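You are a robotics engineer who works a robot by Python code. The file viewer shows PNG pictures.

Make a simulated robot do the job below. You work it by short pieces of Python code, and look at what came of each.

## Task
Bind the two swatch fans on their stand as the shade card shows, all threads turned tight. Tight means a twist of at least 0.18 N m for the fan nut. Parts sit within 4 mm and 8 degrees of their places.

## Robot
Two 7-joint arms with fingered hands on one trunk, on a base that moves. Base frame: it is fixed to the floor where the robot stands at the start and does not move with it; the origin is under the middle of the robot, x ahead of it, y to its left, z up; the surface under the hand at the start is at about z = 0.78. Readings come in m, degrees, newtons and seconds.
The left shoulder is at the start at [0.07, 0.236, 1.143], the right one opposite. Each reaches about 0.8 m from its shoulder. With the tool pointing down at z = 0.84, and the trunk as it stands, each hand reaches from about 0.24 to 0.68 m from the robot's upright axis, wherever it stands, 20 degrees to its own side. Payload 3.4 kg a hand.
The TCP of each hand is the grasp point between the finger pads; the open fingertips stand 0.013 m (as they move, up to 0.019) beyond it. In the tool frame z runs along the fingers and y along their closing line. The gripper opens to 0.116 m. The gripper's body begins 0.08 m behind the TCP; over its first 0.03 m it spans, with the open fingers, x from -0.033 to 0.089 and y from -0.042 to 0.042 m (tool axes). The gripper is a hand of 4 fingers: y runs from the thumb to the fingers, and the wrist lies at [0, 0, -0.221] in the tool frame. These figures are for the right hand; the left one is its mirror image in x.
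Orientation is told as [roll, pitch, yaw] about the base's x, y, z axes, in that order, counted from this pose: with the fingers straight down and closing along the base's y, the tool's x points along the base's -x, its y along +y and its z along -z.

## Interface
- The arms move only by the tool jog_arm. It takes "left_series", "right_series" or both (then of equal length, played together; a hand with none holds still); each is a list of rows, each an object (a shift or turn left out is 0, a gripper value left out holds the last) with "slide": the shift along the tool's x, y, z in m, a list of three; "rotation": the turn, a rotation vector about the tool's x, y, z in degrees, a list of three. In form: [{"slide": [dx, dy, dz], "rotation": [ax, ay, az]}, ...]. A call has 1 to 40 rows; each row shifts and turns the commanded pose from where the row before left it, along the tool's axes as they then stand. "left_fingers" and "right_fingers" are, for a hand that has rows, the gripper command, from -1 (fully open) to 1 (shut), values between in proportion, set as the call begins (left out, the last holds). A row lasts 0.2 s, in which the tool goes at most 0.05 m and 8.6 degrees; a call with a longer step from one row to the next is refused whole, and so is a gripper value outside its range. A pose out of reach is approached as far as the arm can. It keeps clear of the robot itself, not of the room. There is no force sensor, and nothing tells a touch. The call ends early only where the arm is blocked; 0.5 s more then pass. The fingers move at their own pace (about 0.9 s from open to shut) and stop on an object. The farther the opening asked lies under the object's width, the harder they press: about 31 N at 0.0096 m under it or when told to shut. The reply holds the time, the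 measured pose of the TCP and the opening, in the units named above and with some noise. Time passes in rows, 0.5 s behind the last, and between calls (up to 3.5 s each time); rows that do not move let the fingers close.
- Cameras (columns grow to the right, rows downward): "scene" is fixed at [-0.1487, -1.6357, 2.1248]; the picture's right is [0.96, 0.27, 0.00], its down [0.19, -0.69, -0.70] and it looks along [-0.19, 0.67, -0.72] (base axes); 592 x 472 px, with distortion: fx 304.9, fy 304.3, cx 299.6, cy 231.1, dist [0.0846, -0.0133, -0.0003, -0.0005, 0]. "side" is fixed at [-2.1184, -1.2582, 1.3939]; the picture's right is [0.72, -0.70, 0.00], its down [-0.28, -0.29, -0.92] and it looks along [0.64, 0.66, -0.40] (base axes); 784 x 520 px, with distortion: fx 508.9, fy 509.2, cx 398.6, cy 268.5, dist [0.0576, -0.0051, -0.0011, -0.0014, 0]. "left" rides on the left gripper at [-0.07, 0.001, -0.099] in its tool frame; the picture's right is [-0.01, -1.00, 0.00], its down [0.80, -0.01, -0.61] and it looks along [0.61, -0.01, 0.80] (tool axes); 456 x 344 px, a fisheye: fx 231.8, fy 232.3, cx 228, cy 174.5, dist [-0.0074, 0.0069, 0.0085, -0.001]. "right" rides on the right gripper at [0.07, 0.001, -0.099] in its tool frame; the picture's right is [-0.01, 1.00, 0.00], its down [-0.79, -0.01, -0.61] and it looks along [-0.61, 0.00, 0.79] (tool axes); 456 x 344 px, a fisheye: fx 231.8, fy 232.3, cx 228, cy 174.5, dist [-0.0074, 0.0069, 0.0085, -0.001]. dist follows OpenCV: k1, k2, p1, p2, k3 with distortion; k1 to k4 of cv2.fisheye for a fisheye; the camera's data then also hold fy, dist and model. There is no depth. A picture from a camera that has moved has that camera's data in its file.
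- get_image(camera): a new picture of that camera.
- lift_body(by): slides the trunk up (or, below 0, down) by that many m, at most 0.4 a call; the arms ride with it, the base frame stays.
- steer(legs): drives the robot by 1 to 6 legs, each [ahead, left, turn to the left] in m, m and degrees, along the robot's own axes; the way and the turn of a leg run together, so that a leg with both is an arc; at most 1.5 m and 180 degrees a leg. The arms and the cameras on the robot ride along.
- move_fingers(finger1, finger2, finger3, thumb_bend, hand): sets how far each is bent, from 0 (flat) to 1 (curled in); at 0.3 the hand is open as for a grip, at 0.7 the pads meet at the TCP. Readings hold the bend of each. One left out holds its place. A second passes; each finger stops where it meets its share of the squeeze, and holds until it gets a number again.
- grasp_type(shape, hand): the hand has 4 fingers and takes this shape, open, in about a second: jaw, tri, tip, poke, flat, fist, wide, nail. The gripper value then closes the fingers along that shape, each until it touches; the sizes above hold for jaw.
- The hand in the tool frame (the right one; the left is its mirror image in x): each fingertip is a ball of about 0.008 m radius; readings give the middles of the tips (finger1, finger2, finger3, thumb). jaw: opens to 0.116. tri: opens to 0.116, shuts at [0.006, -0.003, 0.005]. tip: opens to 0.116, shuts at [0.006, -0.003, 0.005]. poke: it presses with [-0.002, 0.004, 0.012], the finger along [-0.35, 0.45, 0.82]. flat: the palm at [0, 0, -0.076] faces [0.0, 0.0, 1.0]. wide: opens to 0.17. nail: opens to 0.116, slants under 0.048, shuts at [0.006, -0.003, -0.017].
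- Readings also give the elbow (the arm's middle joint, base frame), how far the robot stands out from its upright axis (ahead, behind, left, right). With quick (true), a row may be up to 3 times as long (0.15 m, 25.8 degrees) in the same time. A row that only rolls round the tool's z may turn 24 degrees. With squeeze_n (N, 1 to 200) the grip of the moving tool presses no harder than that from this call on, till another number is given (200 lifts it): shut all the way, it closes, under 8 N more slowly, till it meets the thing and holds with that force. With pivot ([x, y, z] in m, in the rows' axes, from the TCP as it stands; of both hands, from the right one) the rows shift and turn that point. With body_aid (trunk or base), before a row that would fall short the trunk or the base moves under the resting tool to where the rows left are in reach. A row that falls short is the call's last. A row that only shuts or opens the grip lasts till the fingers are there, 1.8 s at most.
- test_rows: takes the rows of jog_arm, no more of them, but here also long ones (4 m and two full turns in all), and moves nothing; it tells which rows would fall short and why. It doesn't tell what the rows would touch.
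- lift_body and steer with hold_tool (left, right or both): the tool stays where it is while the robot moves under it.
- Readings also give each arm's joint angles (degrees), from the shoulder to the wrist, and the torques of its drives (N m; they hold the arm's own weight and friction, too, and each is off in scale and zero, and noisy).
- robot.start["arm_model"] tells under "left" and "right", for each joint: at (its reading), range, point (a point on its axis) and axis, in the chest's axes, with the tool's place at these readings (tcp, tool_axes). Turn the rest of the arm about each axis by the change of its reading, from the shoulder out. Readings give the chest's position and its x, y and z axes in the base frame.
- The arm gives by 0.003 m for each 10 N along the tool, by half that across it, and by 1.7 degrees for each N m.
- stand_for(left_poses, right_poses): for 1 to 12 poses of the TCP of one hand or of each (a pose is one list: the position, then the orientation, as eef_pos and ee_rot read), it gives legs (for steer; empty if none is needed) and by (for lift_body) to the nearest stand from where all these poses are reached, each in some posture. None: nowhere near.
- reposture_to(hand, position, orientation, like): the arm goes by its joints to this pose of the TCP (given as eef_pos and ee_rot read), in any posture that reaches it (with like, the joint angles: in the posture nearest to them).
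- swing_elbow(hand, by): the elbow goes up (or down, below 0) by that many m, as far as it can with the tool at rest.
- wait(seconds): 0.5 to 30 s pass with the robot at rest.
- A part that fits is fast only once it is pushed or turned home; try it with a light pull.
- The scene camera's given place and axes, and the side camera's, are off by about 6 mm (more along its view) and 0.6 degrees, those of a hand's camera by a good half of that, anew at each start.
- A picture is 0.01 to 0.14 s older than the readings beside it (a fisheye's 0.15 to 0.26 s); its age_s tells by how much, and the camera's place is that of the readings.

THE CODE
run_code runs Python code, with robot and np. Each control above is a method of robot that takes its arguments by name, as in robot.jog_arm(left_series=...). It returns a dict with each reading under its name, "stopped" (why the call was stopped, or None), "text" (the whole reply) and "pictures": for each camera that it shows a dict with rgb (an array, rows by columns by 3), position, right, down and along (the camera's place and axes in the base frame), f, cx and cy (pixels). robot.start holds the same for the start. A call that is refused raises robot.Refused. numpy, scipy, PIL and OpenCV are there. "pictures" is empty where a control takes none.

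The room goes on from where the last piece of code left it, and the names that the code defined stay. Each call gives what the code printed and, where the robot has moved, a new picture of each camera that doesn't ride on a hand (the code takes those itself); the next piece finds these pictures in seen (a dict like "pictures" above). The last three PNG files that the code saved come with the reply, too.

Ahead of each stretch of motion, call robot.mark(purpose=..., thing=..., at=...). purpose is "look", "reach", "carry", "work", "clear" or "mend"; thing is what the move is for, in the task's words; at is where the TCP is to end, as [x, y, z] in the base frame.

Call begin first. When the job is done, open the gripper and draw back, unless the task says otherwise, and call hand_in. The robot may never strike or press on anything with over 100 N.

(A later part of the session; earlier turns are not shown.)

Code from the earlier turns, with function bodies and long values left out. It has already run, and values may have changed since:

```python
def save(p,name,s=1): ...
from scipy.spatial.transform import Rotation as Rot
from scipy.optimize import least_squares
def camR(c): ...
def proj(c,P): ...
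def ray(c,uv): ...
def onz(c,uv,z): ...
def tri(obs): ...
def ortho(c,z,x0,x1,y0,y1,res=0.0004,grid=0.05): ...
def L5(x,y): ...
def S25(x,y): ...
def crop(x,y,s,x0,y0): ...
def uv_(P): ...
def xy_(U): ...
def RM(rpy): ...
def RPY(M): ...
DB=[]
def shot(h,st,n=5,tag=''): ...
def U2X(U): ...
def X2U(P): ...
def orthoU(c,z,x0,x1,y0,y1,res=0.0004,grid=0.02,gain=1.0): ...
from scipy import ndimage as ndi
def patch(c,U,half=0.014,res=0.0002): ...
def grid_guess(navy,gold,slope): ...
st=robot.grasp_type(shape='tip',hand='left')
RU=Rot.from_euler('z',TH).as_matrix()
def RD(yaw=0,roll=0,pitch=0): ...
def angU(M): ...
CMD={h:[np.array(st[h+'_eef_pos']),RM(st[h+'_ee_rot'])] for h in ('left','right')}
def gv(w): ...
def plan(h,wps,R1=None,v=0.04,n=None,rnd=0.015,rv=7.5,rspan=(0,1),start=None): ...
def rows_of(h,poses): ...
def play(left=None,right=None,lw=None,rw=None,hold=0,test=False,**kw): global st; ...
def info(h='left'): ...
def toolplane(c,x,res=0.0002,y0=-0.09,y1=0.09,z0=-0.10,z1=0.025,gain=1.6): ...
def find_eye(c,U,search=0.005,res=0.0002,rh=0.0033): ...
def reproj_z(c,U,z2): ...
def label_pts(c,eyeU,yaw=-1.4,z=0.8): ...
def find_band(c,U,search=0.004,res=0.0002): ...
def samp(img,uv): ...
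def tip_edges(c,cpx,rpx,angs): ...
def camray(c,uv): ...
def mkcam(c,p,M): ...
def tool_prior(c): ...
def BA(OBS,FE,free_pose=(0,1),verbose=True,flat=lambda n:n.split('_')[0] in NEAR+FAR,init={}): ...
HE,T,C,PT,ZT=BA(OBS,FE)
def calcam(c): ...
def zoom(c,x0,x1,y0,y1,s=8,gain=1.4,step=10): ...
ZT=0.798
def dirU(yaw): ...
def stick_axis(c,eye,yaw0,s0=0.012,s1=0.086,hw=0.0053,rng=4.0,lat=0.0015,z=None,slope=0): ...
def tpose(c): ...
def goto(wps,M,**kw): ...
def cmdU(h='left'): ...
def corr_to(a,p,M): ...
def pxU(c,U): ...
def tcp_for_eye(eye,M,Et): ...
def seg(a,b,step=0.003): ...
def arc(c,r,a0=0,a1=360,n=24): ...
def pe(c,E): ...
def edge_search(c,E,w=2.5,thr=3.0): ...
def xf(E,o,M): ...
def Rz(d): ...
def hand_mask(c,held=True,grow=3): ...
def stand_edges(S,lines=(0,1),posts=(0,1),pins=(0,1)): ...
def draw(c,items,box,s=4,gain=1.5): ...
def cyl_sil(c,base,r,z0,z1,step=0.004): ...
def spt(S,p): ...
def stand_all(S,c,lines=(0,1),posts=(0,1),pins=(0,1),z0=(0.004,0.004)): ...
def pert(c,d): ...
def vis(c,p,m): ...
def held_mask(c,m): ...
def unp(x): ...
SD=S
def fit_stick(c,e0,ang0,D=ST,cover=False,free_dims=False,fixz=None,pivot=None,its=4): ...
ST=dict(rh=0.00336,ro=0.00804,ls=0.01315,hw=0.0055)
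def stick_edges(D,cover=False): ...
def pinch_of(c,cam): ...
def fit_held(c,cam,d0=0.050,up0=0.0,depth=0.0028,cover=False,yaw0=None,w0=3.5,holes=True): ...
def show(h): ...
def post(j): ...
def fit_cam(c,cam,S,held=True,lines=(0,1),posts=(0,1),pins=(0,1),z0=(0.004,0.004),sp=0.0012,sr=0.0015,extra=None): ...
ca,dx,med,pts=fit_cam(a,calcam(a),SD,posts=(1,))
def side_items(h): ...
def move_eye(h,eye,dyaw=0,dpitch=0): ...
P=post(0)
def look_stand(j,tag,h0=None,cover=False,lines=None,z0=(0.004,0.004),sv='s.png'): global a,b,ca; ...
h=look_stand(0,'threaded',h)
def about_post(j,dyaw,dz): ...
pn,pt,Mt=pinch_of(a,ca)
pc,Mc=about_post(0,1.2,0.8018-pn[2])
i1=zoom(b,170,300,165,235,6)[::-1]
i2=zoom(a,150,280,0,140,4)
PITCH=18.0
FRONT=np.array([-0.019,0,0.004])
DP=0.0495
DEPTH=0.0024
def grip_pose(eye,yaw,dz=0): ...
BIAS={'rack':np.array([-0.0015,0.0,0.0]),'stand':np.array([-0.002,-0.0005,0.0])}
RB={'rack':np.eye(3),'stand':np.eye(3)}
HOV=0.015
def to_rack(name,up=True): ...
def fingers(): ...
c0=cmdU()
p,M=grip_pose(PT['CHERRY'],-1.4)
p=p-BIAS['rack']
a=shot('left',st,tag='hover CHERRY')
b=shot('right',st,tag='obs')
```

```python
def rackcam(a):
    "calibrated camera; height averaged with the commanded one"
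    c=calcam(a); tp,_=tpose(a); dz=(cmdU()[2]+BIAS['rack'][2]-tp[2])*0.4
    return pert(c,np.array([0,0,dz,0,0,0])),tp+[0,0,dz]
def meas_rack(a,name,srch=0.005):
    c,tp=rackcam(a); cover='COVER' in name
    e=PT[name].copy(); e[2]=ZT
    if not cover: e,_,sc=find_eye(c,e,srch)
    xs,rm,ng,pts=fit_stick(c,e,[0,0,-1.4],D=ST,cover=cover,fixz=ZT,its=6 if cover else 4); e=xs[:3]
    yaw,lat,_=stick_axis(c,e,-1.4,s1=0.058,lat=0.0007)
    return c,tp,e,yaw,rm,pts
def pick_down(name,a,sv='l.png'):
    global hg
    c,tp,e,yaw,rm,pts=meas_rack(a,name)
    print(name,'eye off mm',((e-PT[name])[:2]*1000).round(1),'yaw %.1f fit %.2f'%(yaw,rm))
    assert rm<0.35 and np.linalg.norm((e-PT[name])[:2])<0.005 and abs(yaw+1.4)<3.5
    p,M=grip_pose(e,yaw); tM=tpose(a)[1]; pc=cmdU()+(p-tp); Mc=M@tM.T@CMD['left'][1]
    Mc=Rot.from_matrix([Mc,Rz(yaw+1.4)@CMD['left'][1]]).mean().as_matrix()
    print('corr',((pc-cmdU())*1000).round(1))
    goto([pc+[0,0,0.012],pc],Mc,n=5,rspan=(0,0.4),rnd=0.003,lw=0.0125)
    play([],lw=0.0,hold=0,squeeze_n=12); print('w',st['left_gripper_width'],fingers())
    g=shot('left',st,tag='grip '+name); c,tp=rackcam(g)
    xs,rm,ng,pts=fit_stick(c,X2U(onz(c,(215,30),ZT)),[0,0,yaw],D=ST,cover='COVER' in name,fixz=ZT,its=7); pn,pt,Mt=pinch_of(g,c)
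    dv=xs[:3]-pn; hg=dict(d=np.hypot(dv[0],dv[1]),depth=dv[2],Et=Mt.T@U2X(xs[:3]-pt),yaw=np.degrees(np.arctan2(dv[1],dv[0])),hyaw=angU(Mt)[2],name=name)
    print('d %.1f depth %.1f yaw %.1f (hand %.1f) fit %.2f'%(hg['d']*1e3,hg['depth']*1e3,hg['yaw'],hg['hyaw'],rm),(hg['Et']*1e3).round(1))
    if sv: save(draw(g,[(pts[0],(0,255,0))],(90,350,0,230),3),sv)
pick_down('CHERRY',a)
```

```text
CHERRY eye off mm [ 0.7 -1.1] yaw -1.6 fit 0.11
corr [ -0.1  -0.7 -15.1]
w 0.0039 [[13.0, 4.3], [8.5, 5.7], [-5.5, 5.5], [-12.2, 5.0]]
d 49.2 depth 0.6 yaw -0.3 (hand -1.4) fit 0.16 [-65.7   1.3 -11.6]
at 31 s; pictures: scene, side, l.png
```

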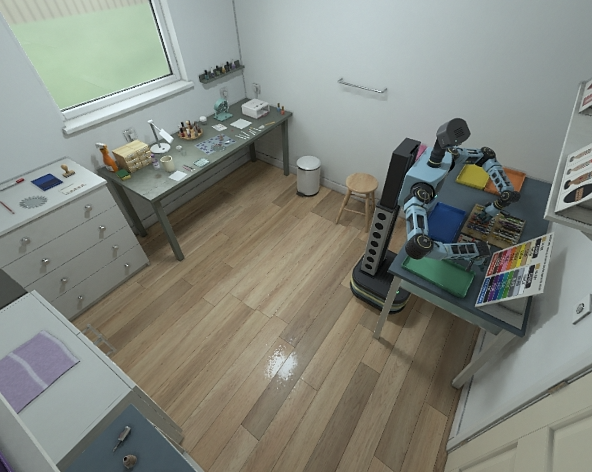

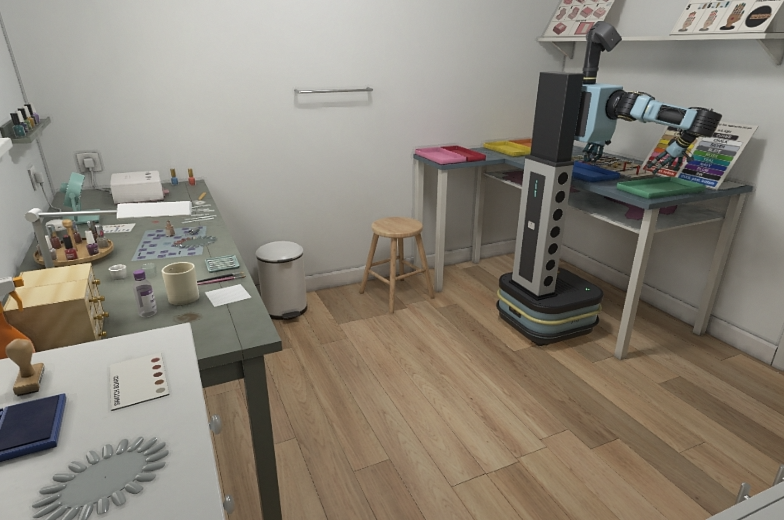

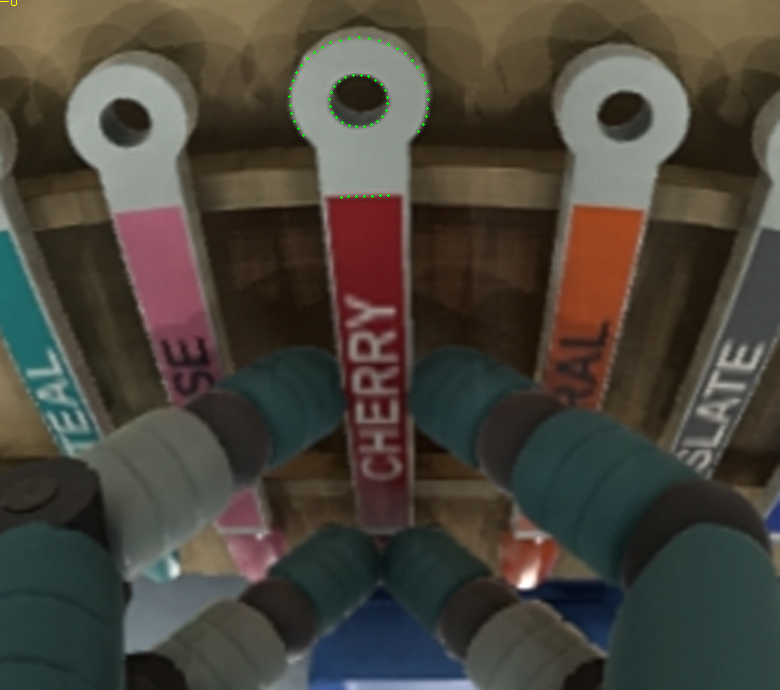

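```python
info(); g=DB[-1]; c=calcam(g); print(tpose(g)[0],X2U(c['position']))
def rack_pnp(g,names,c=None):
    c=calcam(g) if c is None else c; ob={}
    for n in names:
        e,px,sc=find_eye(c,PT[n],0.004)
        if sc>20: ob[n]=px
    def res(x): return np.r_[np.concatenate([(proj(pert(c,x),U2X(PT[n]))-px)/0.3 for n,px in ob.items()]),x/([.002]*3+[.0015]*3)]
    x=least_squares(res,np.zeros(6),loss='cauchy',f_scale=2,x_scale=.001).x
    return x,{n:((X2U(onz(pert(c,x),px,ZT))-PT[n])[:2]*1000).round(1) for n,px in ob.items()}
for k in (g,a):
    x,r=rack_pnp(k,['LEMON','TEAL','ROSE','CHERRY','CORAL','SLATE','NAVY']); print(tpose(k)[0]+X2U(x[:3]),X2U(x[:3])*1000,np.degrees(x[3:]),r)
print(grip_pose(PT['CHERRY'],-1.4)[0])
```

```text
t 30.8 left U [0.5062 0.185  0.8081] ang [ 0.3 17.7 -1.5] err mm [-0.9 -1.   3. ] w 0.0039 bend [0.66, 0.7, 0.71, 0.67]
[0.5071 0.1856 0.8083] [0.603  0.1773 0.8786]
[0.5061 0.1857 0.8071] [-1.0589  0.1731 -1.1504] [ 0.0429 -0.0126  0.0733] {'TEAL': array([-0.2, -2. ]), 'ROSE': array([-0.1,  0.1]), 'CHERRY': array([0.2, 0.4]), 'CORAL': array([-0. , -1.9]), 'SLATE': array([-0.1, -0.1]), 'NAVY': array([-0., -0.])}
[0.5053 0.1876 0.8193] [-1.1924  1.118  -1.1989] [-0.0682  0.0265  0.0423] {'LEMON': array([-0.5,  1.3]), 'TEAL': array([-0.1, -1.6]), 'ROSE': array([-0.1, -0. ]), 'CHERRY': array([-0.,  0.]), 'CORAL': array([-0., -0.]), 'SLATE': array([-0.1, -0. ]), 'NAVY': array([-0.1, -0. ])}
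[0.5057 0.1866 0.8053]
at 31 s; pictures: none, as the robot has not moved
```

```python
def fit_held(c,cam,d0,depth=0.002,cover=False,holes=True,sd=0.0004,up0=0.0,px0=None):
    "stick pose from its eye; the stick passes through the front pinch at a known distance"
    pn,pt,Mt=pinch_of(c,cam)
    def pose(x):
        M=Rot.from_euler('xyz',[0,-x[1],x[2]],degrees=True).as_matrix(); return pn+M@np.array([x[0],0,depth]),M
    E0=stick_edges(ST,cover); E0=E0 if holes else E0[24:]
    ang=np.degrees(np.arctan2(E0[:,1],E0[:,0])); rr=np.hypot(E0[:,0],E0[:,1])
    E0=E0[~((abs(rr-ST['ro'])<1e-4)&(abs(ang)<55))]      # far rim: the side face shows there
    e=pt+X2U(Mt@hg['Et'])-pn; best=None
    for u0 in (up0,up0+4,up0-4):
        x=np.array([d0,u0,np.degrees(np.arctan2(e[1],e[0]))])
        for it in range(5):
            q,n,g=edge_search(cam,xf(E0,*pose(x)),w=3 if it<3 else 1.5,thr=1.5)
            res=lambda x:np.r_[(((proj(cam,U2X(xf(E0,*pose(x))[:,:3]))-q)*n).sum(1)/0.25)[g]/2.5,(x[0]-d0)/sd]
            x=least_squares(res,x,loss='cauchy',f_scale=1.2 if it<3 else 0.7,x_scale=[.001,1,1]).x
        r=res(x)[:-1]*2.5*0.25; sc=np.exp(-(r/0.5)**2).sum()
        if best is None or sc>best[0]: best=(sc,x,r,q[g])
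    sc,x,r,q=best; e,M=pose(x)
    return dict(eye=e,d=x[0],up=x[1],yaw=x[2],med=np.median(abs(r)),n=len(q),Et=Mt.T@U2X(e-pt),tcp=pt,Mt=Mt,pts=(pe(cam,xf(E0,e,M))[0],q))
LV=[1,0]   # sticks on each post
def look_stand(j,tag,holes=True,sv='s.png'):
    global a,b,ca
    a=shot('left',st,tag=tag); b=shot('right',st,tag='obs'); cover='COVER' in hg['name']
    lines=tuple(k for k in (0,1) if LV[k]==0); z0=tuple(0.004+0.0045*LV[k] for k in (0,1))
    ca,dx,med,pts=fit_cam(a,pert(calcam(a),np.r_[U2X(np.array([-0.0015,0.0004,0])),0,0,0]),SD,posts=(1-j,),lines=lines,z0=z0)
    h=fit_held(a,ca,hg['d'],hg['depth'],cover,holes)
    print('cam',(X2U(dx[:3])*1000).round(1),np.degrees(dx[3:]).round(2),'med %.2f n %d'%(med,len(pts[1])),'| d %.1f up %.1f yaw %.1f med %.2f n %d'%(h['d']*1e3,h['up'],h['yaw'],h['med'],h['n']),'| eye-post',((h['eye']-post(j))*1000).round(1),'w',st['left_gripper_width'],fingers())
    pp=proj(ca,U2X(arc(post(j)-[0,0,0.0007],0.0025,n=16)[:,:3])); y=int(side_items(h)[0][0][:,1].mean())
    h['img']=np.hstack([np.vstack([draw(b,side_items(h),(165,305,y-26,y+14),4)[::-1],draw(a,[(pts[0],(0,255,255))],(75,355,0,130),2)]),draw(a,[(h['pts'][0],(0,255,0)),(pp,(255,0,255))],(185,245,0,70),6)])
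    if sv: save(h['img'],sv)
    h['cmed']=med
    return h
def carry(j):
    M=Rz(SD['yaw']-0.8-hg['yaw'])@CMD['left'][1]
    Mtrue=RD(hg['hyaw']+SD['yaw']-0.8-hg['yaw'],0.3,PITCH-0.2)
    tgt=tcp_for_eye(post(j)+[0,0,0.0105],Mtrue,hg['Et'])-BS[j]; c0=cmdU()
    robot.mark(purpose='carry',thing=hg['name'].rstrip('12')+' swatch',at=list(map(float,U2X(tgt-[0,0,0.0645-0.005*(LV[j]+1)]))))
    zc=tgt[2]+(0.004 if j==0 else 0.012); d=tgt-c0; d[2]=0; d/=np.linalg.norm(d)
    w=[c0+[0,0,0.03],np.r_[(c0+d*0.04)[:2],zc]]
    if j==1: w.append([tgt[0],tgt[1]+0.095,zc+0.002])
    goto(w+[tgt+[0,0.012,zc-tgt[2]],tgt],M,rnd=0.02,rspan=(0.15,0.9),v=0.045,hold=3)
BS=[np.array([-0.002,-0.0003,-0.0005]),np.array([-0.002,-0.0003,-0.0005])]
hg['depth']=0.001
carry(0); h=look_stand(0,'over post')
```

```text
cam [ 0.1 -0.4  0.4] [-0.37 -0.21  0.12] med 0.20 n 155 | d 49.1 up -1.7 yaw -0.7 med 0.22 n 48 | eye-post [ 0.8 -1.4  8.5] w 0.0046 [[12.3, 4.5], [7.7, 4.5], [-4.5, 4.1], [-9.6, 4.6]]
at 34 s; pictures: scene, side, s.png
```

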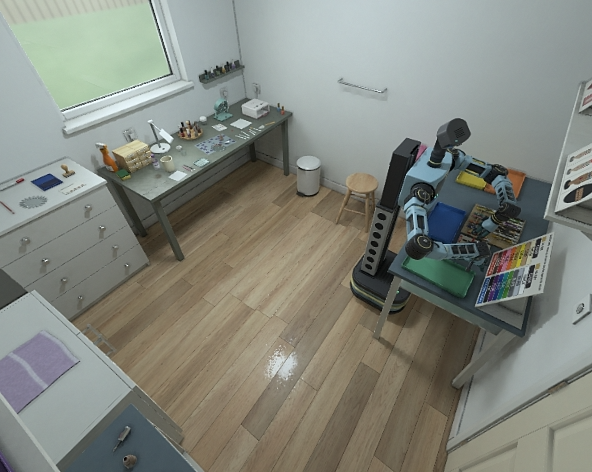

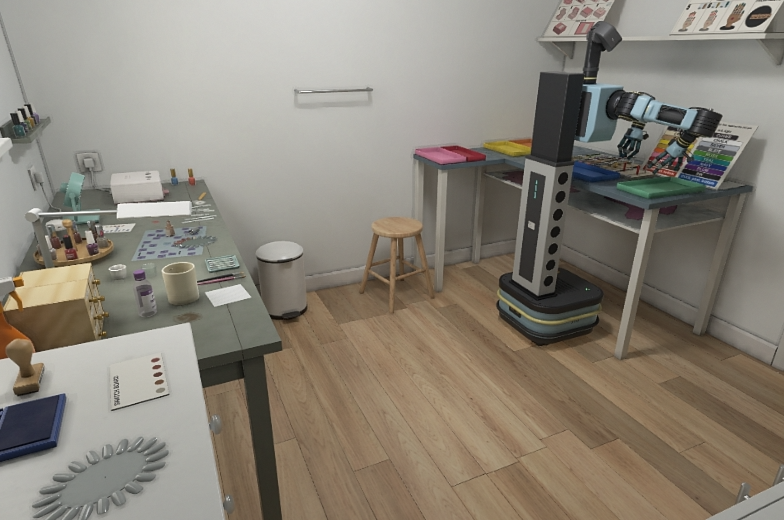

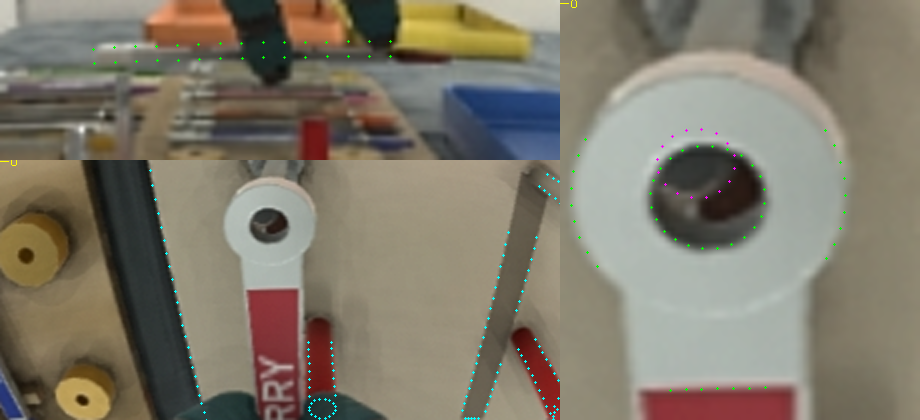

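```python
TT=0.0047
def label_row(c):
    "row of the eye-side rim and columns of the stick, to see whether it has tipped"
    g=c['rgb'][50:85,:,:].astype(float); cols=int(round(hx)); pr=g[:,cols-8:cols+9]
    d=np.linalg.norm(ndi.gaussian_filter1d(np.median(pr,axis=1),1,axis=0,order=1),axis=-1); i=d.argmax(); i=min(max(i,1),33)
    return 50+i+0.5*(d[i-1]-d[i+1])/(d[i-1]-2*d[i]+d[i+1])
def thread(j,h):
    global hx,h2
    P=post(j); assert h['med']<0.45 and h['cmed']<0.45 and abs(h['up'])<6 and np.linalg.norm((h['eye']-P)[:2])<0.005
    hx=proj(ca,U2X(h['eye']))[0]; r0=label_row(a)
    dy=float(np.clip(SD['yaw']-0.7-h['yaw'],-2,2)); dy=dy if abs(dy)>0.7 else 0
    pc,Mc=move_eye(h,[P[0],P[1],h['eye'][2]],dyaw=dy); dz=h['eye'][2]-(P[2]-0.003); h['yaw']+=dy
    big=np.linalg.norm((pc-cmdU())[:2])>0.0012
    pl=[(U2X(pc),Mc)]*(2 if big else 1); pl+=plan('left',[pc-[0,0,dz]],Mc,n=4,start=pl[-1])
    play(pl,hold=1)
    y0=h['yaw']; h2=look_stand(j,'threaded',holes=False,sv=None); h2['yaw0']=y0
    h2['drow']=label_row(a)-r0; print('label row change %.1f'%h2['drow'])
    return h2
def lower(j,h,h2):
    pn,pt,Mt=pinch_of(a,ca)
    zt=max(SD['z']+TT*(LV[j]+1)+0.0012-hg['depth'],0.8012)
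    dy=float(np.clip(SD['yaw']+0.5-h2['yaw0'],-2,2)); pc,Mc=about_post(j,dy,zt-pn[2])
    n=max(3,int(np.ceil(1.5*abs(zt-pn[2])/0.009)))
    play(plan('left',[pc],Mc,n=n),hold=0)
    k=shot('left',st,n=2,tag='down'); b=shot('right',st,n=3,tag='obs'); print('down err',((X2U(st['left_eef_pos'])-cmdU())*1000).round(1),fingers())
    return zoom(b,165,305,150+25*(1-j),200+25*(1-j),4,step=1000)[::-1]
h2=thread(0,h)
if abs(h2['drow'])<2:
    im=lower(0,h,h2); save(np.vstack([h2['img'],np.pad(im,((0,0),(0,360),(0,0)))]),'s.png')
else: save(h2['img'],'s.png')
```

```text
cam [-0.8  0.2  1.2] [-0.09 -0.33  0.03] med 0.28 n 163 | d 49.0 up 3.0 yaw -1.3 med 0.09 n 24 | eye-post [-1.1  1.4  3.6] w 0.0046 [[12.3, 4.5], [7.7, 4.5], [-4.5, 4.1], [-9.6, 4.6]]
label row change 4.1
at 35 s; pictures: scene, side, s.png
```

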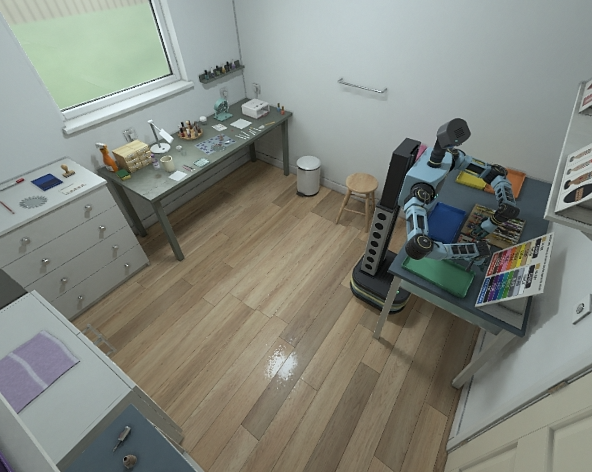

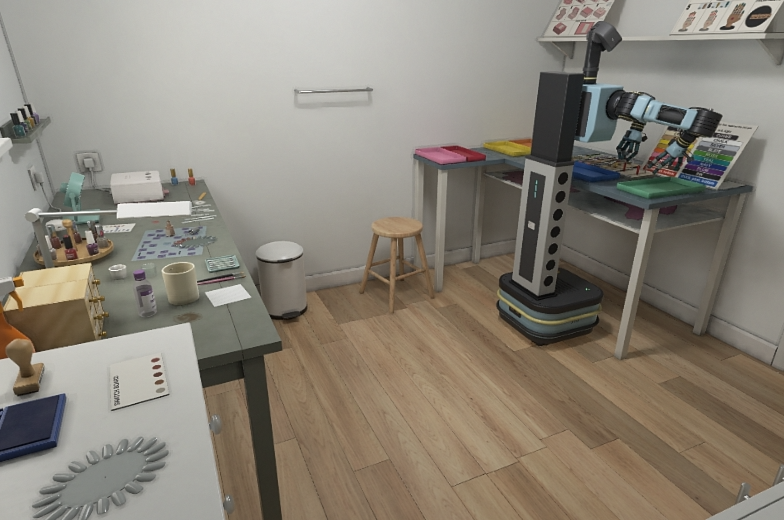

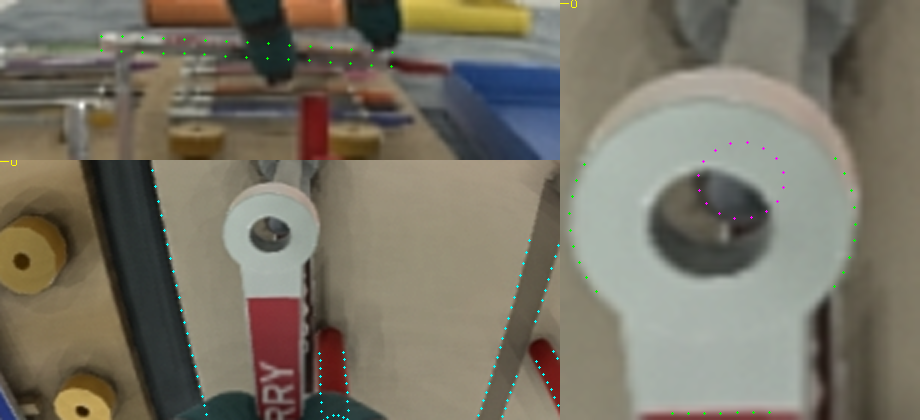

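```python
for k in DB[-8:]:
    if k['hand']=='left': print(k['id'],k['tag'],X2U(k['tcp']),tpose(k)[0],angU(k['R']).round(2),angU(tpose(k)[1]).round(2))
print('cmd',cmdU(),angU(CMD['left'][1])); print(h['tcp'],angU(h['Mt']),h['Et']*1e3); print(h2['tcp'],angU(h2['Mt']),h2['Et']*1e3)
print(st['text'])
h3=fit_held(a,ca,hg['d'],hg['depth']); show(h3); print((h3['eye']-post(0))*1e3)
a2=shot('left',st,tag='again'); print(np.abs(a2['rgb'].astype(float)-a['rgb']).mean(),a2['age_s'],a['age_s'])
```

```text
23 hover CHERRY [0.5069 0.1869 0.8206] [0.5065 0.1865 0.8205] [ 0.3 18.  -1.4] [ 0.25 18.04 -1.42]
25 grip CHERRY [0.5062 0.185  0.8081] [0.5071 0.1856 0.8083] [ 0.3 17.7 -1.5] [ 0.26 17.76 -1.44]
26 over post [ 0.5143 -0.0317  0.8698] [ 0.5155 -0.0324  0.8691] [ 0.2 17.9 -1.6] [ 0.07 17.9  -1.53]
28 threaded [ 0.5142 -0.0297  0.8588] [ 0.5146 -0.0295  0.8595] [ 0.2 17.9 -1.6] [ 0.12 17.92 -1.48]
cmd [ 0.5143 -0.0291  0.8596] [-0.1263 17.9814 -1.5789]
[ 0.5141 -0.0323  0.8695] [-0.2131 17.5652 -1.4976] [-65.9237   1.3368 -10.3831]
[ 0.5123 -0.029   0.8606] [ 0.1506 17.5753 -1.4452] [-64.5186   0.8121 -14.1755]
t: 35.5
left_eef_pos: [0.4748, -0.1996, 0.8588]
left_ee_rot: [0.2, 17.9, -21.1]
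left_gripper_width: 0.0046
left_shape: tip
left_bend: [0.67, 0.71, 0.71, 0.68]
left_fingertips: [[-0.0192, 0.0123, 0.0045], [0.0196, 0.0077, 0.0045], [0.0184, -0.0045, 0.0041], [-0.0198, -0.0096, 0.0046]]
left_joint angles: [75.3, 20.9, -85.4, 92.9, -87.0, 96.0, -19.1]
left_joint torques: [8.46, -1.25, 6.81, -0.2, 0.13, -0.17, -0.03]
left_elbow: [0.5129, 0.0826, 1.0767]
right_eef_pos: [0.4305, -0.4017, 0.8496]
right_ee_rot: [0.1, -29.8, 70.2]
right_gripper_width: 0.1157
right_shape: jaw
right_bend: [0.3, 0.3, 0.3, 0.3]
right_fingertips: [[0.0192, 0.0656, 0.0048], [-0.0193, 0.0664, 0.005], [-0.0186, -0.066, 0.0052], [0.0194, -0.0661, 0.0046]]
right_joint angles: [67.5, 69.8, -83.0, 115.5, -80.0, 60.1, 38.5]
right_joint torques: [7.64, 2.44, 6.22, 1.35, 0.3, -0.31, -0.06]
right_elbow: [0.1123, -0.615, 1.0979]
left joints allow a turn about the tool's z of: [150.0, -190.0]
trunk travel left (down, up): [-0.65, 0.29]
robot x, y, heading: [0.1018, -0.0999, -19.6]
stands out: [0.513, 0.263, 0.367, 0.551]
chest position: [0.1037, -0.0987, 1.1428]
chest axes: [[0.9424, -0.3344, -0.0027], [0.3344, 0.9424, 0.001], [0.0022, -0.0018, 1.0]]
eye [ 0.5781 -0.0298  0.8549] d 49.1 up 3.2 yaw -1.31 med 0.24 n 48 Et [-64.5119   0.8423 -14.3735]
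[-1.0845  1.4745  3.8203]
4.679926560587515 0.208 0.208
at 35 s; pictures: none, as the robot has not moved
```

```python
_shot=shot
def shot(h,st,n=5,tag=''):
    c=_shot(h,st,n,tag); c['cmd']=X2U(CMD[h][0]); c['chest']=np.array(st['chest axes']); return c
LOG=[]
def log(h,tag): 
    LOG.append((tag,(h['tcp']-cmdU())*1e3,angU(h['Mt'])-angU(CMD['left'][1]))); print('   true-cmd',LOG[-1][1].round(1),LOG[-1][2].round(2))
robot.mark(purpose='mend',thing='CHERRY swatch',at=list(map(float,U2X(cmdU()+[0.001,-0.0012,0.002]))))
c0=cmdU(); goto([c0+[0.0003,-0.0003,0.002],c0+[0.0010,-0.0012,0.002]],CMD['left'][1],n=3,hold=2)
h=look_stand(0,'over post'); log(h,'fix')
```

```text
cam [-0.3  0.4 -0.5] [-0.35 -0.1   0.09] med 0.18 n 156 | d 49.2 up -1.0 yaw -1.2 med 0.21 n 49 | eye-post [-0.4  1.2  0.9] w 0.0046 [[12.3, 4.5], [7.7, 4.5], [-4.5, 4.1], [-9.6, 4.6]]
   true-cmd [-2.5  1.  -0.2] [-0.05 -0.33  0.06]
at 37 s; pictures: scene, side, s.png
```

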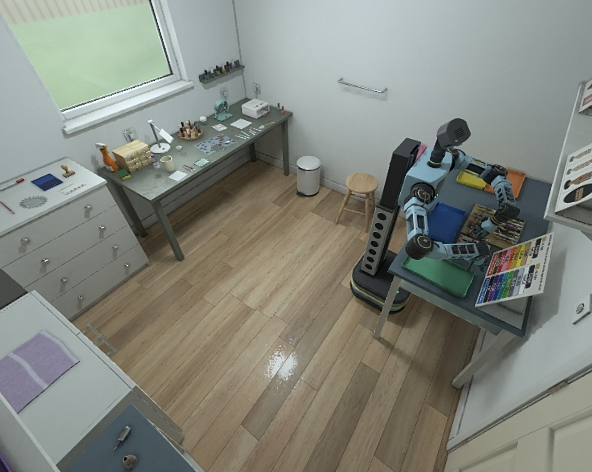

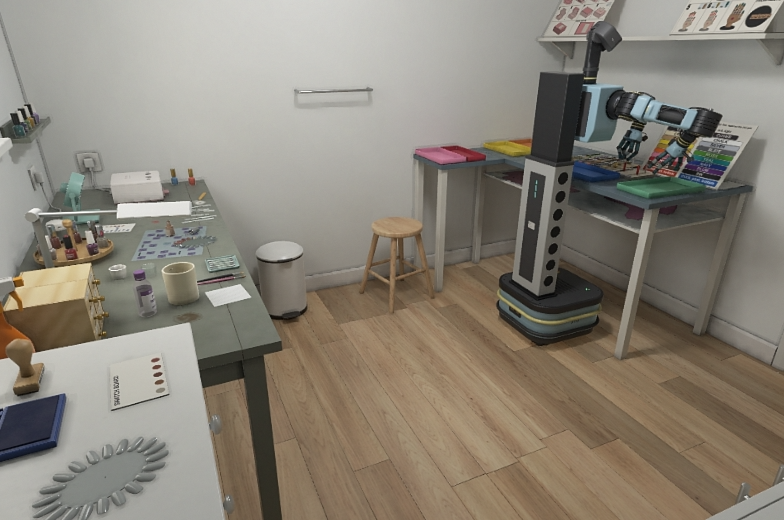

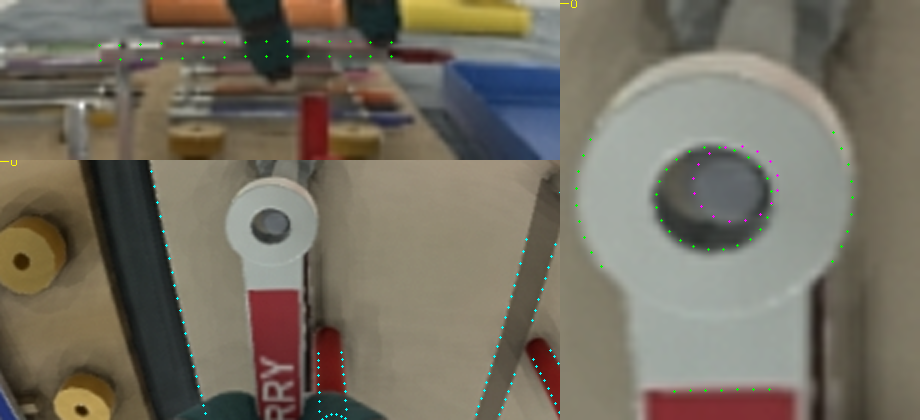

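```python
robot.mark(purpose='carry',thing='CHERRY swatch',at=list(map(float,U2X(cmdU()-[0,0,0.048]))))
hx=proj(ca,U2X(h['eye']))[0]; r0=label_row(a)
c0=cmdU(); goto([c0+[0.0003,-0.0009,-0.002],c0+[0.0003,-0.0009,-0.016]],CMD['left'][1],n=5,rnd=0.001,hold=1)
h2=look_stand(0,'threaded',holes=False); log(h2,'down'); print(label_row(a)-r0); h2['yaw0']=h2['yaw']
```

```text
cam [ 0.3 -0.7  0.9] [-0.43 -0.16  0.07] med 0.21 n 143 | d 49.1 up 2.3 yaw -0.3 med 0.71 n 20 | eye-post [  0.7   0.5 -11.9] w 0.0046 [[12.3, 4.5], [7.7, 4.5], [-4.5, 4.1], [-9.6, 4.6]]
   true-cmd [-1.6  0.5  0.1] [-0.11 -0.4   0.01]
12.43017069721789
at 38 s; pictures: scene, side, s.png
```

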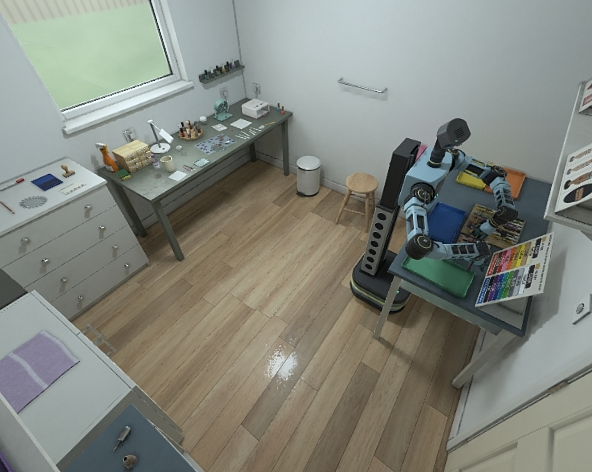

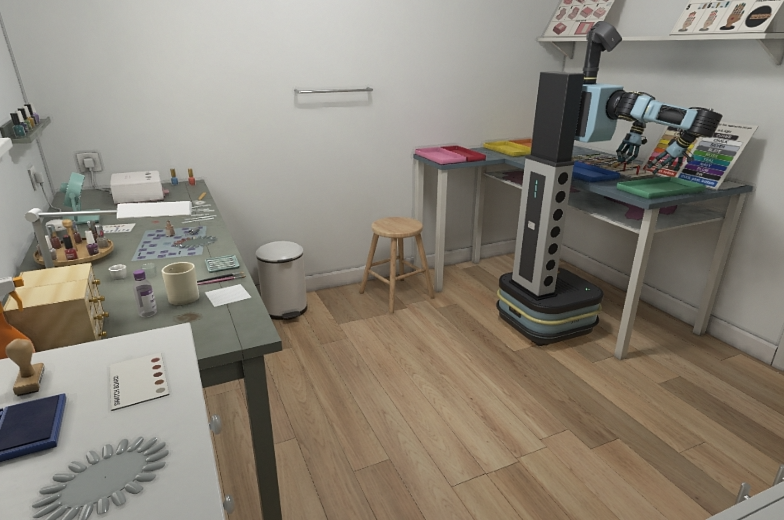

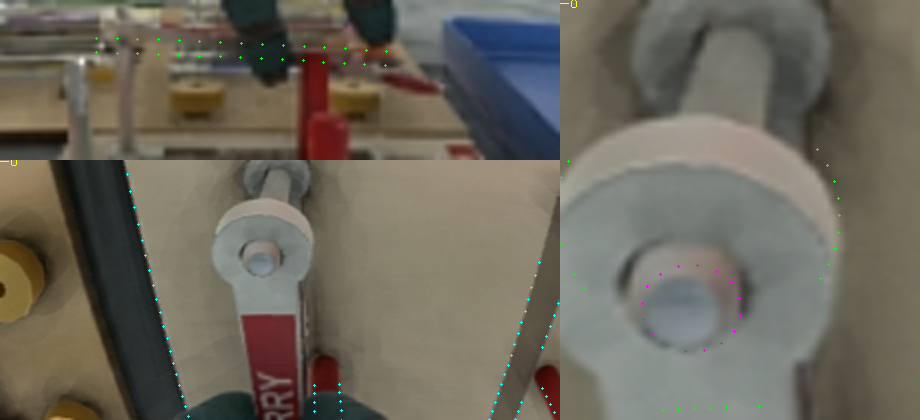

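```python
robot.mark(purpose='mend',thing='CHERRY swatch',at=list(map(float,U2X(cmdU()+[0,0,0.007]))))
c0=cmdU(); goto([c0+[0.0002,0,0.007]],CMD['left'][1],n=3,hold=3)
h2=look_stand(0,'threaded',holes=False); log(h2,'up'); print(label_row(a)-r0); h2['yaw0']=h2['yaw']
```

```text
cam [-0.6 -0.1 -0.7] [-0.28 -0.06  0.02] med 0.21 n 150 | d 49.1 up -1.5 yaw 0.1 med 0.32 n 25 | eye-post [ 0.4  0.3 -9.2] w 0.004 [[12.3, 4.5], [7.7, 4.5], [-4.5, 4.1], [-11.5, 5.0]]
   true-cmd [-2.1  0.4 -0.9] [-0.09 -0.23  0.1 ]
0.24934671015412846
at 39 s; pictures: scene, side, s.png
```

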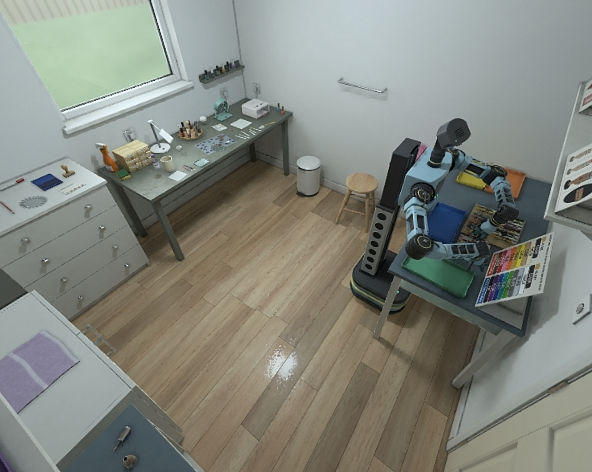

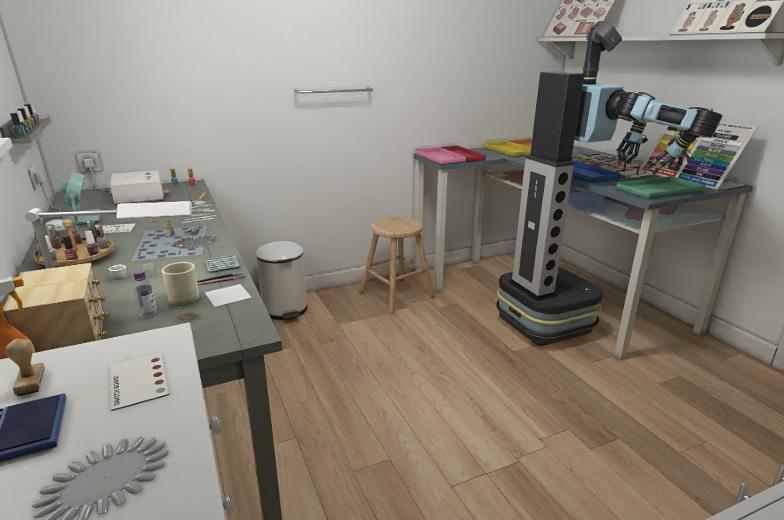

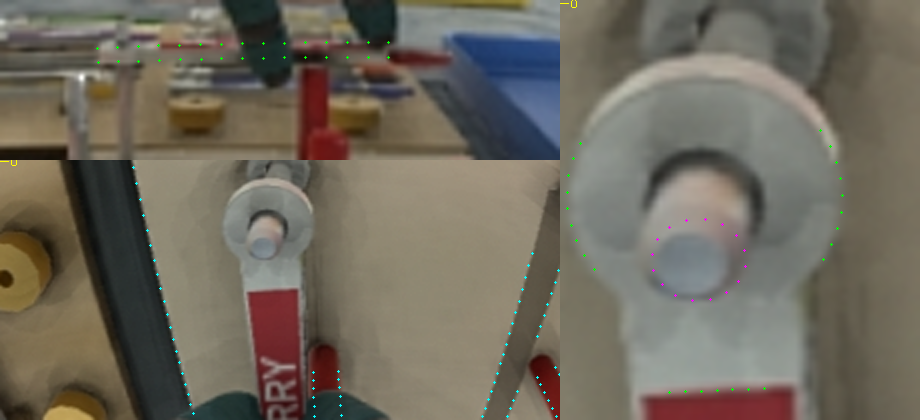

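```python
robot.mark(purpose='carry',thing='CHERRY swatch',at=list(map(float,U2X(cmdU()-[0,0,0.04]))))
pn,_,_=pinch_of(a,ca); tot=pn[2]-0.8020; print(pn,tot); ims=[]
for i in range(3):
    goto([cmdU()-[0,0,tot/3]],CMD['left'][1],n=4,hold=0)
    k=shot('left',st,n=3,tag='down'); b=shot('right',st,n=3,tag='obs')
    gg=k['rgb'][45:85,222:226].astype(float); d=np.linalg.norm(ndi.gaussian_filter1d(gg.mean(1),1,axis=0,order=1),axis=-1); r=45+d.argmax(); print(r,r0)
    ims.append(np.hstack([zoom(b,165,305,175,235,4,step=1000)[::-1],zoom(k,180,250,0,80,3,step=1000)]))
    if abs(r-r0)>5: break
save(np.vstack(ims),'s.png')
```

```text
[ 0.5305 -0.0311  0.8421] 0.04013345026138404
72 64.47118190626888
at 41 s; pictures: scene, side, s.png
```

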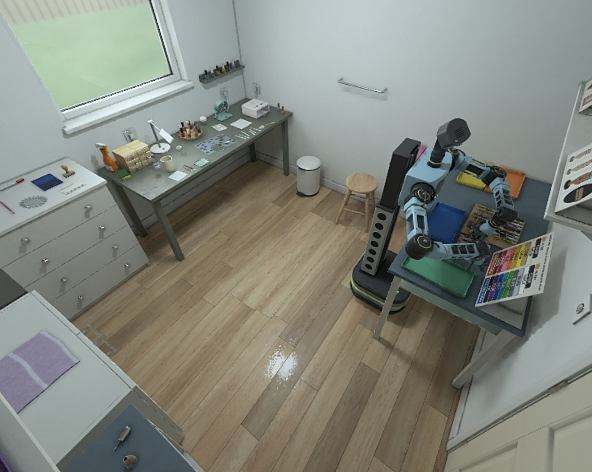

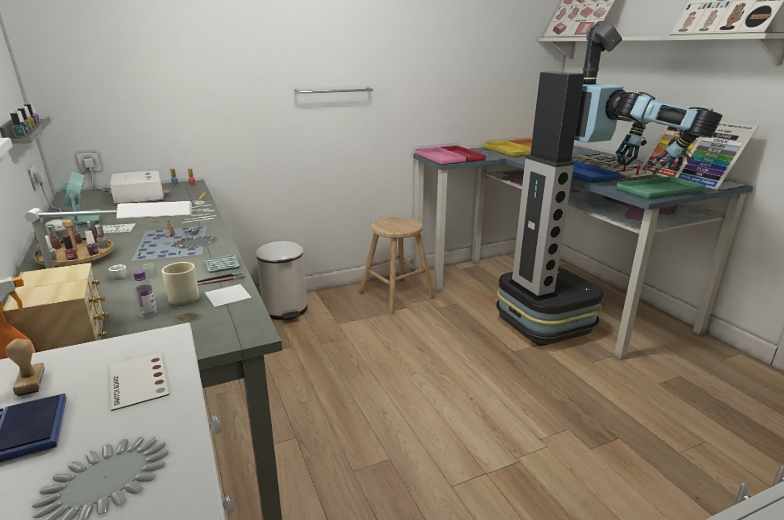

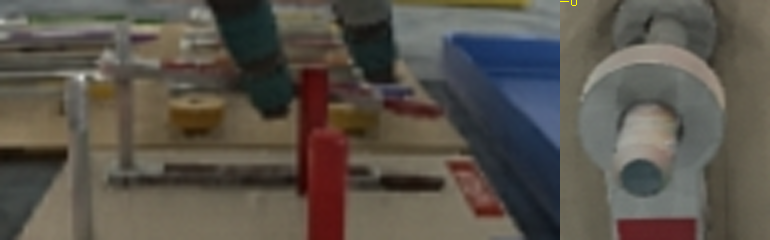

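```python
def lrow(k):
    gg=k['rgb'][45:90,222:226].astype(float); d=np.linalg.norm(ndi.gaussian_filter1d(gg.mean(1),1,axis=0,order=1),axis=-1); return 45+d.argmax()
k=shot('left',st,n=3,tag='x'); print(lrow(k))
st=robot.wait(seconds=0.6); k=shot('left',st,n=3,tag='x'); print(lrow(k)); b=shot('right',st,n=3,tag='obs')
save(np.hstack([zoom(b,165,305,175,235,6,step=1000)[::-1],zoom(k,180,250,0,90,4,step=1000)]),'s.png'); info(); print(fingers())
```

```text
72
65
t 41.3 left U [ 0.5142 -0.0304  0.84  ] ang [ 0.1 17.9 -1.5] err mm [-1.5  0.9  0.8] w 0.0054 bend [0.68, 0.71, 0.71, 0.67]
[[11.6, 4.5], [7.7, 4.5], [-4.5, 4.1], [-10.5, 3.5]]
at 41 s; pictures: scene, side, s.png
```

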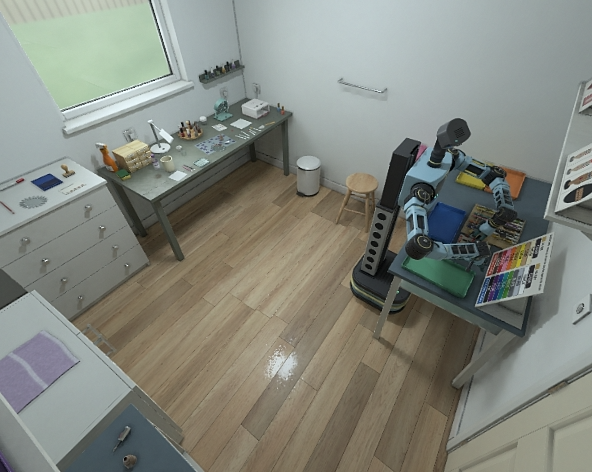

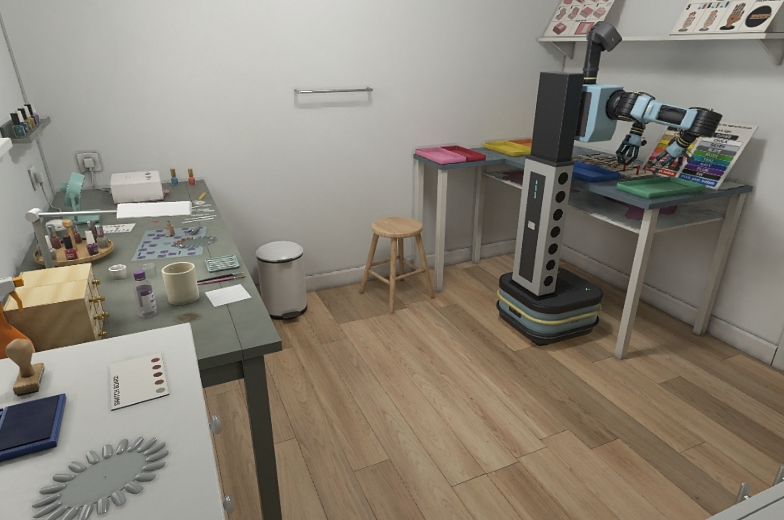

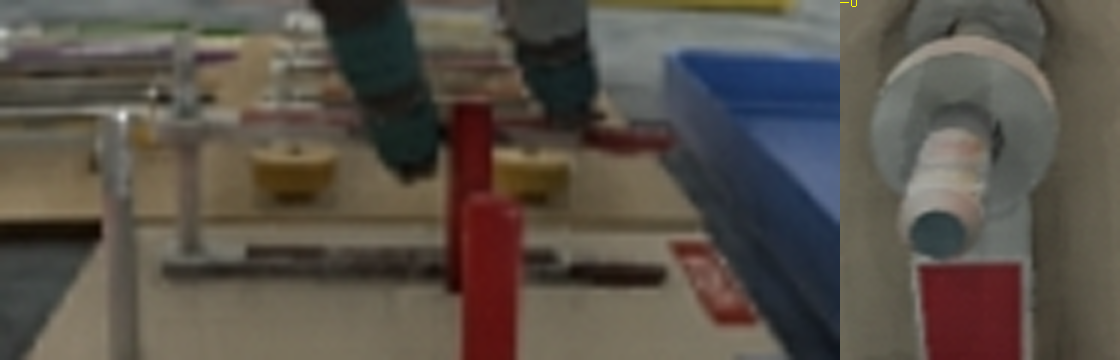

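```python
c0=cmdU(); goto([c0+[-0.0004,0.0002,-0.004],c0+[-0.0004,0.0002,-tot*2/3]],CMD['left'][1],n=9,rnd=0.002,hold=2)
k=shot('left',st,n=3,tag='x'); print(lrow(k)); b=shot('right',st,n=3,tag='obs')
save(np.hstack([zoom(b,165,305,175,235,6,step=1000)[::-1],zoom(k,160,280,0,180,2,step=1000)]),'s.png'); info(); print(fingers())
```

```text
57
t 44.2 left U [ 0.5155 -0.0311  0.8138] ang [-0.  17.6 -1.3] err mm [ 0.1 -0.1  1.3] w 0.0056 bend [0.68, 0.71, 0.72, 0.68]
[[11.6, 4.5], [6.4, 3.8], [-4.5, 4.1], [-9.5, 3.6]]
at 44 s; pictures: scene, side, s.png
```

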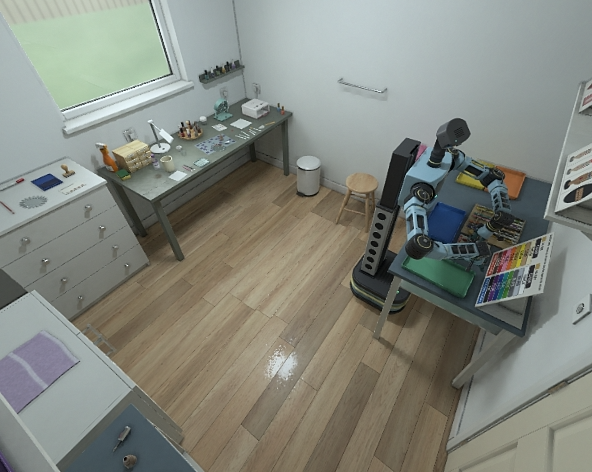

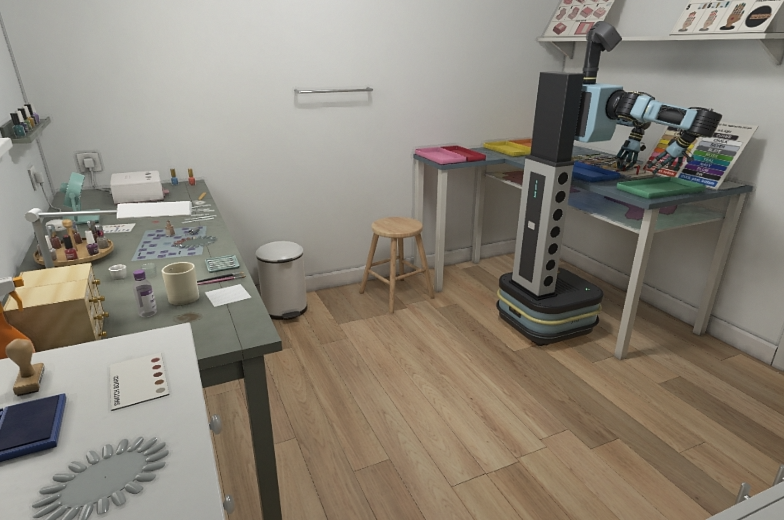

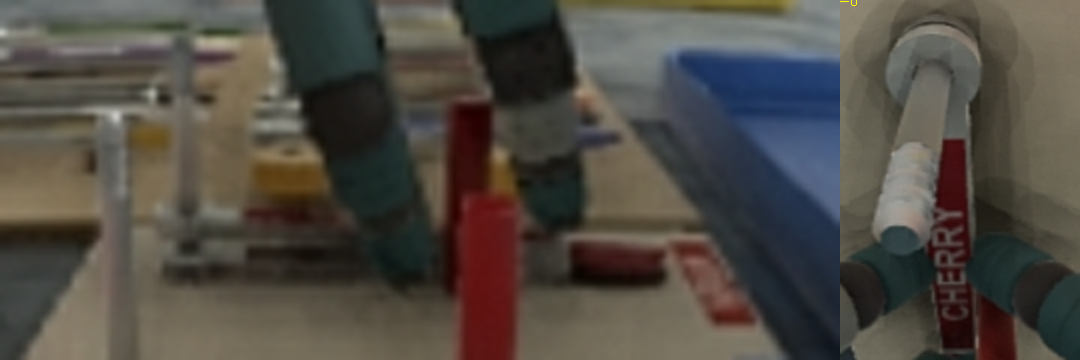

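```python
PITCH=-14.3; PINCH=np.array([0.019,0,0.0045]); DP=0.0365; DEPTH=0.0026; WG=0.007; WP=0.012; HOV=0.014
def plan(h,wps,R1=None,v=0.045,n=None,rnd=0.015,rv=7.5,rspan=(0,1),start=None,prof='mj',tail=0.0):
    p0,Ra=CMD[h] if start is None else start
    pts=[p0]+[U2X(w) for w in wps]; dense=[pts[0]]
    for i in range(1,len(pts)-1):
        a,b,c=pts[i-1],pts[i],pts[i+1]; la=np.linalg.norm(b-a); lb=np.linalg.norm(c-b); r=min(rnd,la*0.5,lb*0.5)
        s=b+(a-b)/max(la,1e-9)*r; e=b+(c-b)/max(lb,1e-9)*r
        for t in np.linspace(0,1,9): dense.append((1-t)**2*s+2*t*(1-t)*b+t*t*e)
    dense.append(pts[-1]); dense=np.array(dense)
    S=np.r_[0,np.cumsum(np.linalg.norm(np.diff(dense,axis=0),axis=1)+1e-12)]
    R1=Ra if R1 is None else R1
    rvv=Rot.from_matrix(Ra.T@R1).as_rotvec(); ang=np.degrees(np.linalg.norm(rvv))
    from scipy.special import betainc
    al,be,pk={'mj':(3,3,1.875),'ss':(2,2,1.5),'tail':(2.2,3.6,2.0)}[prof]
    if n is None: n=max(1,int(np.ceil(pk*max(S[-1]/v,ang/rv/(rspan[1]-rspan[0])))))
    f=betainc(al,be,np.arange(1,n+1)/n); out=[]
    for x in f:
        p=np.array([np.interp(x*S[-1],S,dense[:,k]) for k in range(3)]); y=np.clip((x-rspan[0])/(rspan[1]-rspan[0]),0,1)
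        out.append((p,Ra@Rot.from_rotvec(rvv*y).as_matrix()))
    return out
def goto(wps,M,**kw):
    pk={k:kw.pop(k) for k in ('v','n','rnd','rspan','rv','prof') if k in kw}
    return play(plan('left',wps,M,**pk),**kw)
def grip_pose(eye,yaw,dz=0):
    M=RD(yaw,0,PITCH); f=np.array([eye[0],eye[1],ZT-DEPTH+dz])-DP*dirU(yaw)
    return f-X2U(M@PINCH),M
def release(j,ztop):
    c0=cmdU(); robot.mark(purpose='clear',thing=hg['name'].rstrip('12')+' swatch',at=list(map(float,U2X([c0[0],c0[1],ztop]))))
    pl=[tuple(CMD['left'])]*3+plan('left',[[c0[0],c0[1],ztop]],None,v=0.02,prof='ss')
    play(pl,lw=0.018); LV[j]+=1
def to_rack(name,zc=0.866):
    p,M=grip_pose(PT[name],-1.4); p=p-BIAS['rack']; c0=cmdU()
    robot.mark(purpose='reach',thing=name.rstrip('12')+' swatch',at=list(map(float,U2X(p))))
    d=p-c0; d[2]=0; d/=np.linalg.norm(d); w=[]
    if c0[1]<-0.06: w.append([c0[0],-0.07,max(zc,c0[2])]); w.append([c0[0],0.005,zc])
    else: w.append([c0[0]+d[0]*0.02,c0[1]+0.035,c0[2]])
    goto(w+[np.r_[(p-d*0.012)[:2],p[2]+HOV+0.018],p+[0,0,HOV]],M,rnd=0.02,rspan=(0.1,0.9),prof='tail',lw=WP,hold=1)
    return shot('left',st,tag='hover '+name)
release(0,0.872)
b=shot('right',st,n=3,tag='obs'); i1=zoom(b,165,305,175,235,6,step=1000)[::-1]
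p,M=grip_pose(PT['ROSE'],-1.4)
print(play(plan('left',[p+[0,0,0.02]],M),test=True)['text'][:200])
a=to_rack('ROSE'); info(); print(fingers(),st['left_joint angles'])
save(a,'l.png',2); save(i1,'r.png')
```

```text
every row is in reach
left fingertips at the last pose, as now bent (base frame): [[0.617, 0.027, 0.825], [0.583, 0.04, 0.815], [0.571, 0.008, 0.815], [0.604, -0.005, 0.825]]
t 50.1 left U [0.5531 0.2155 0.8182] ang [  0.3 -14.1  -1.5] err mm [-1.9  0.9 -0.3] w 0.0125 bend [0.66, 0.66, 0.66, 0.66]
[[15.1, 3.8], [14.5, 4.7], [-13.9, 6.4], [-14.0, 4.3]] [69.2, 73.7, -89.3, 124.4, -117.8, 69.0, -35.5]
at 50 s; pictures: scene, side, l.png, r.png
```

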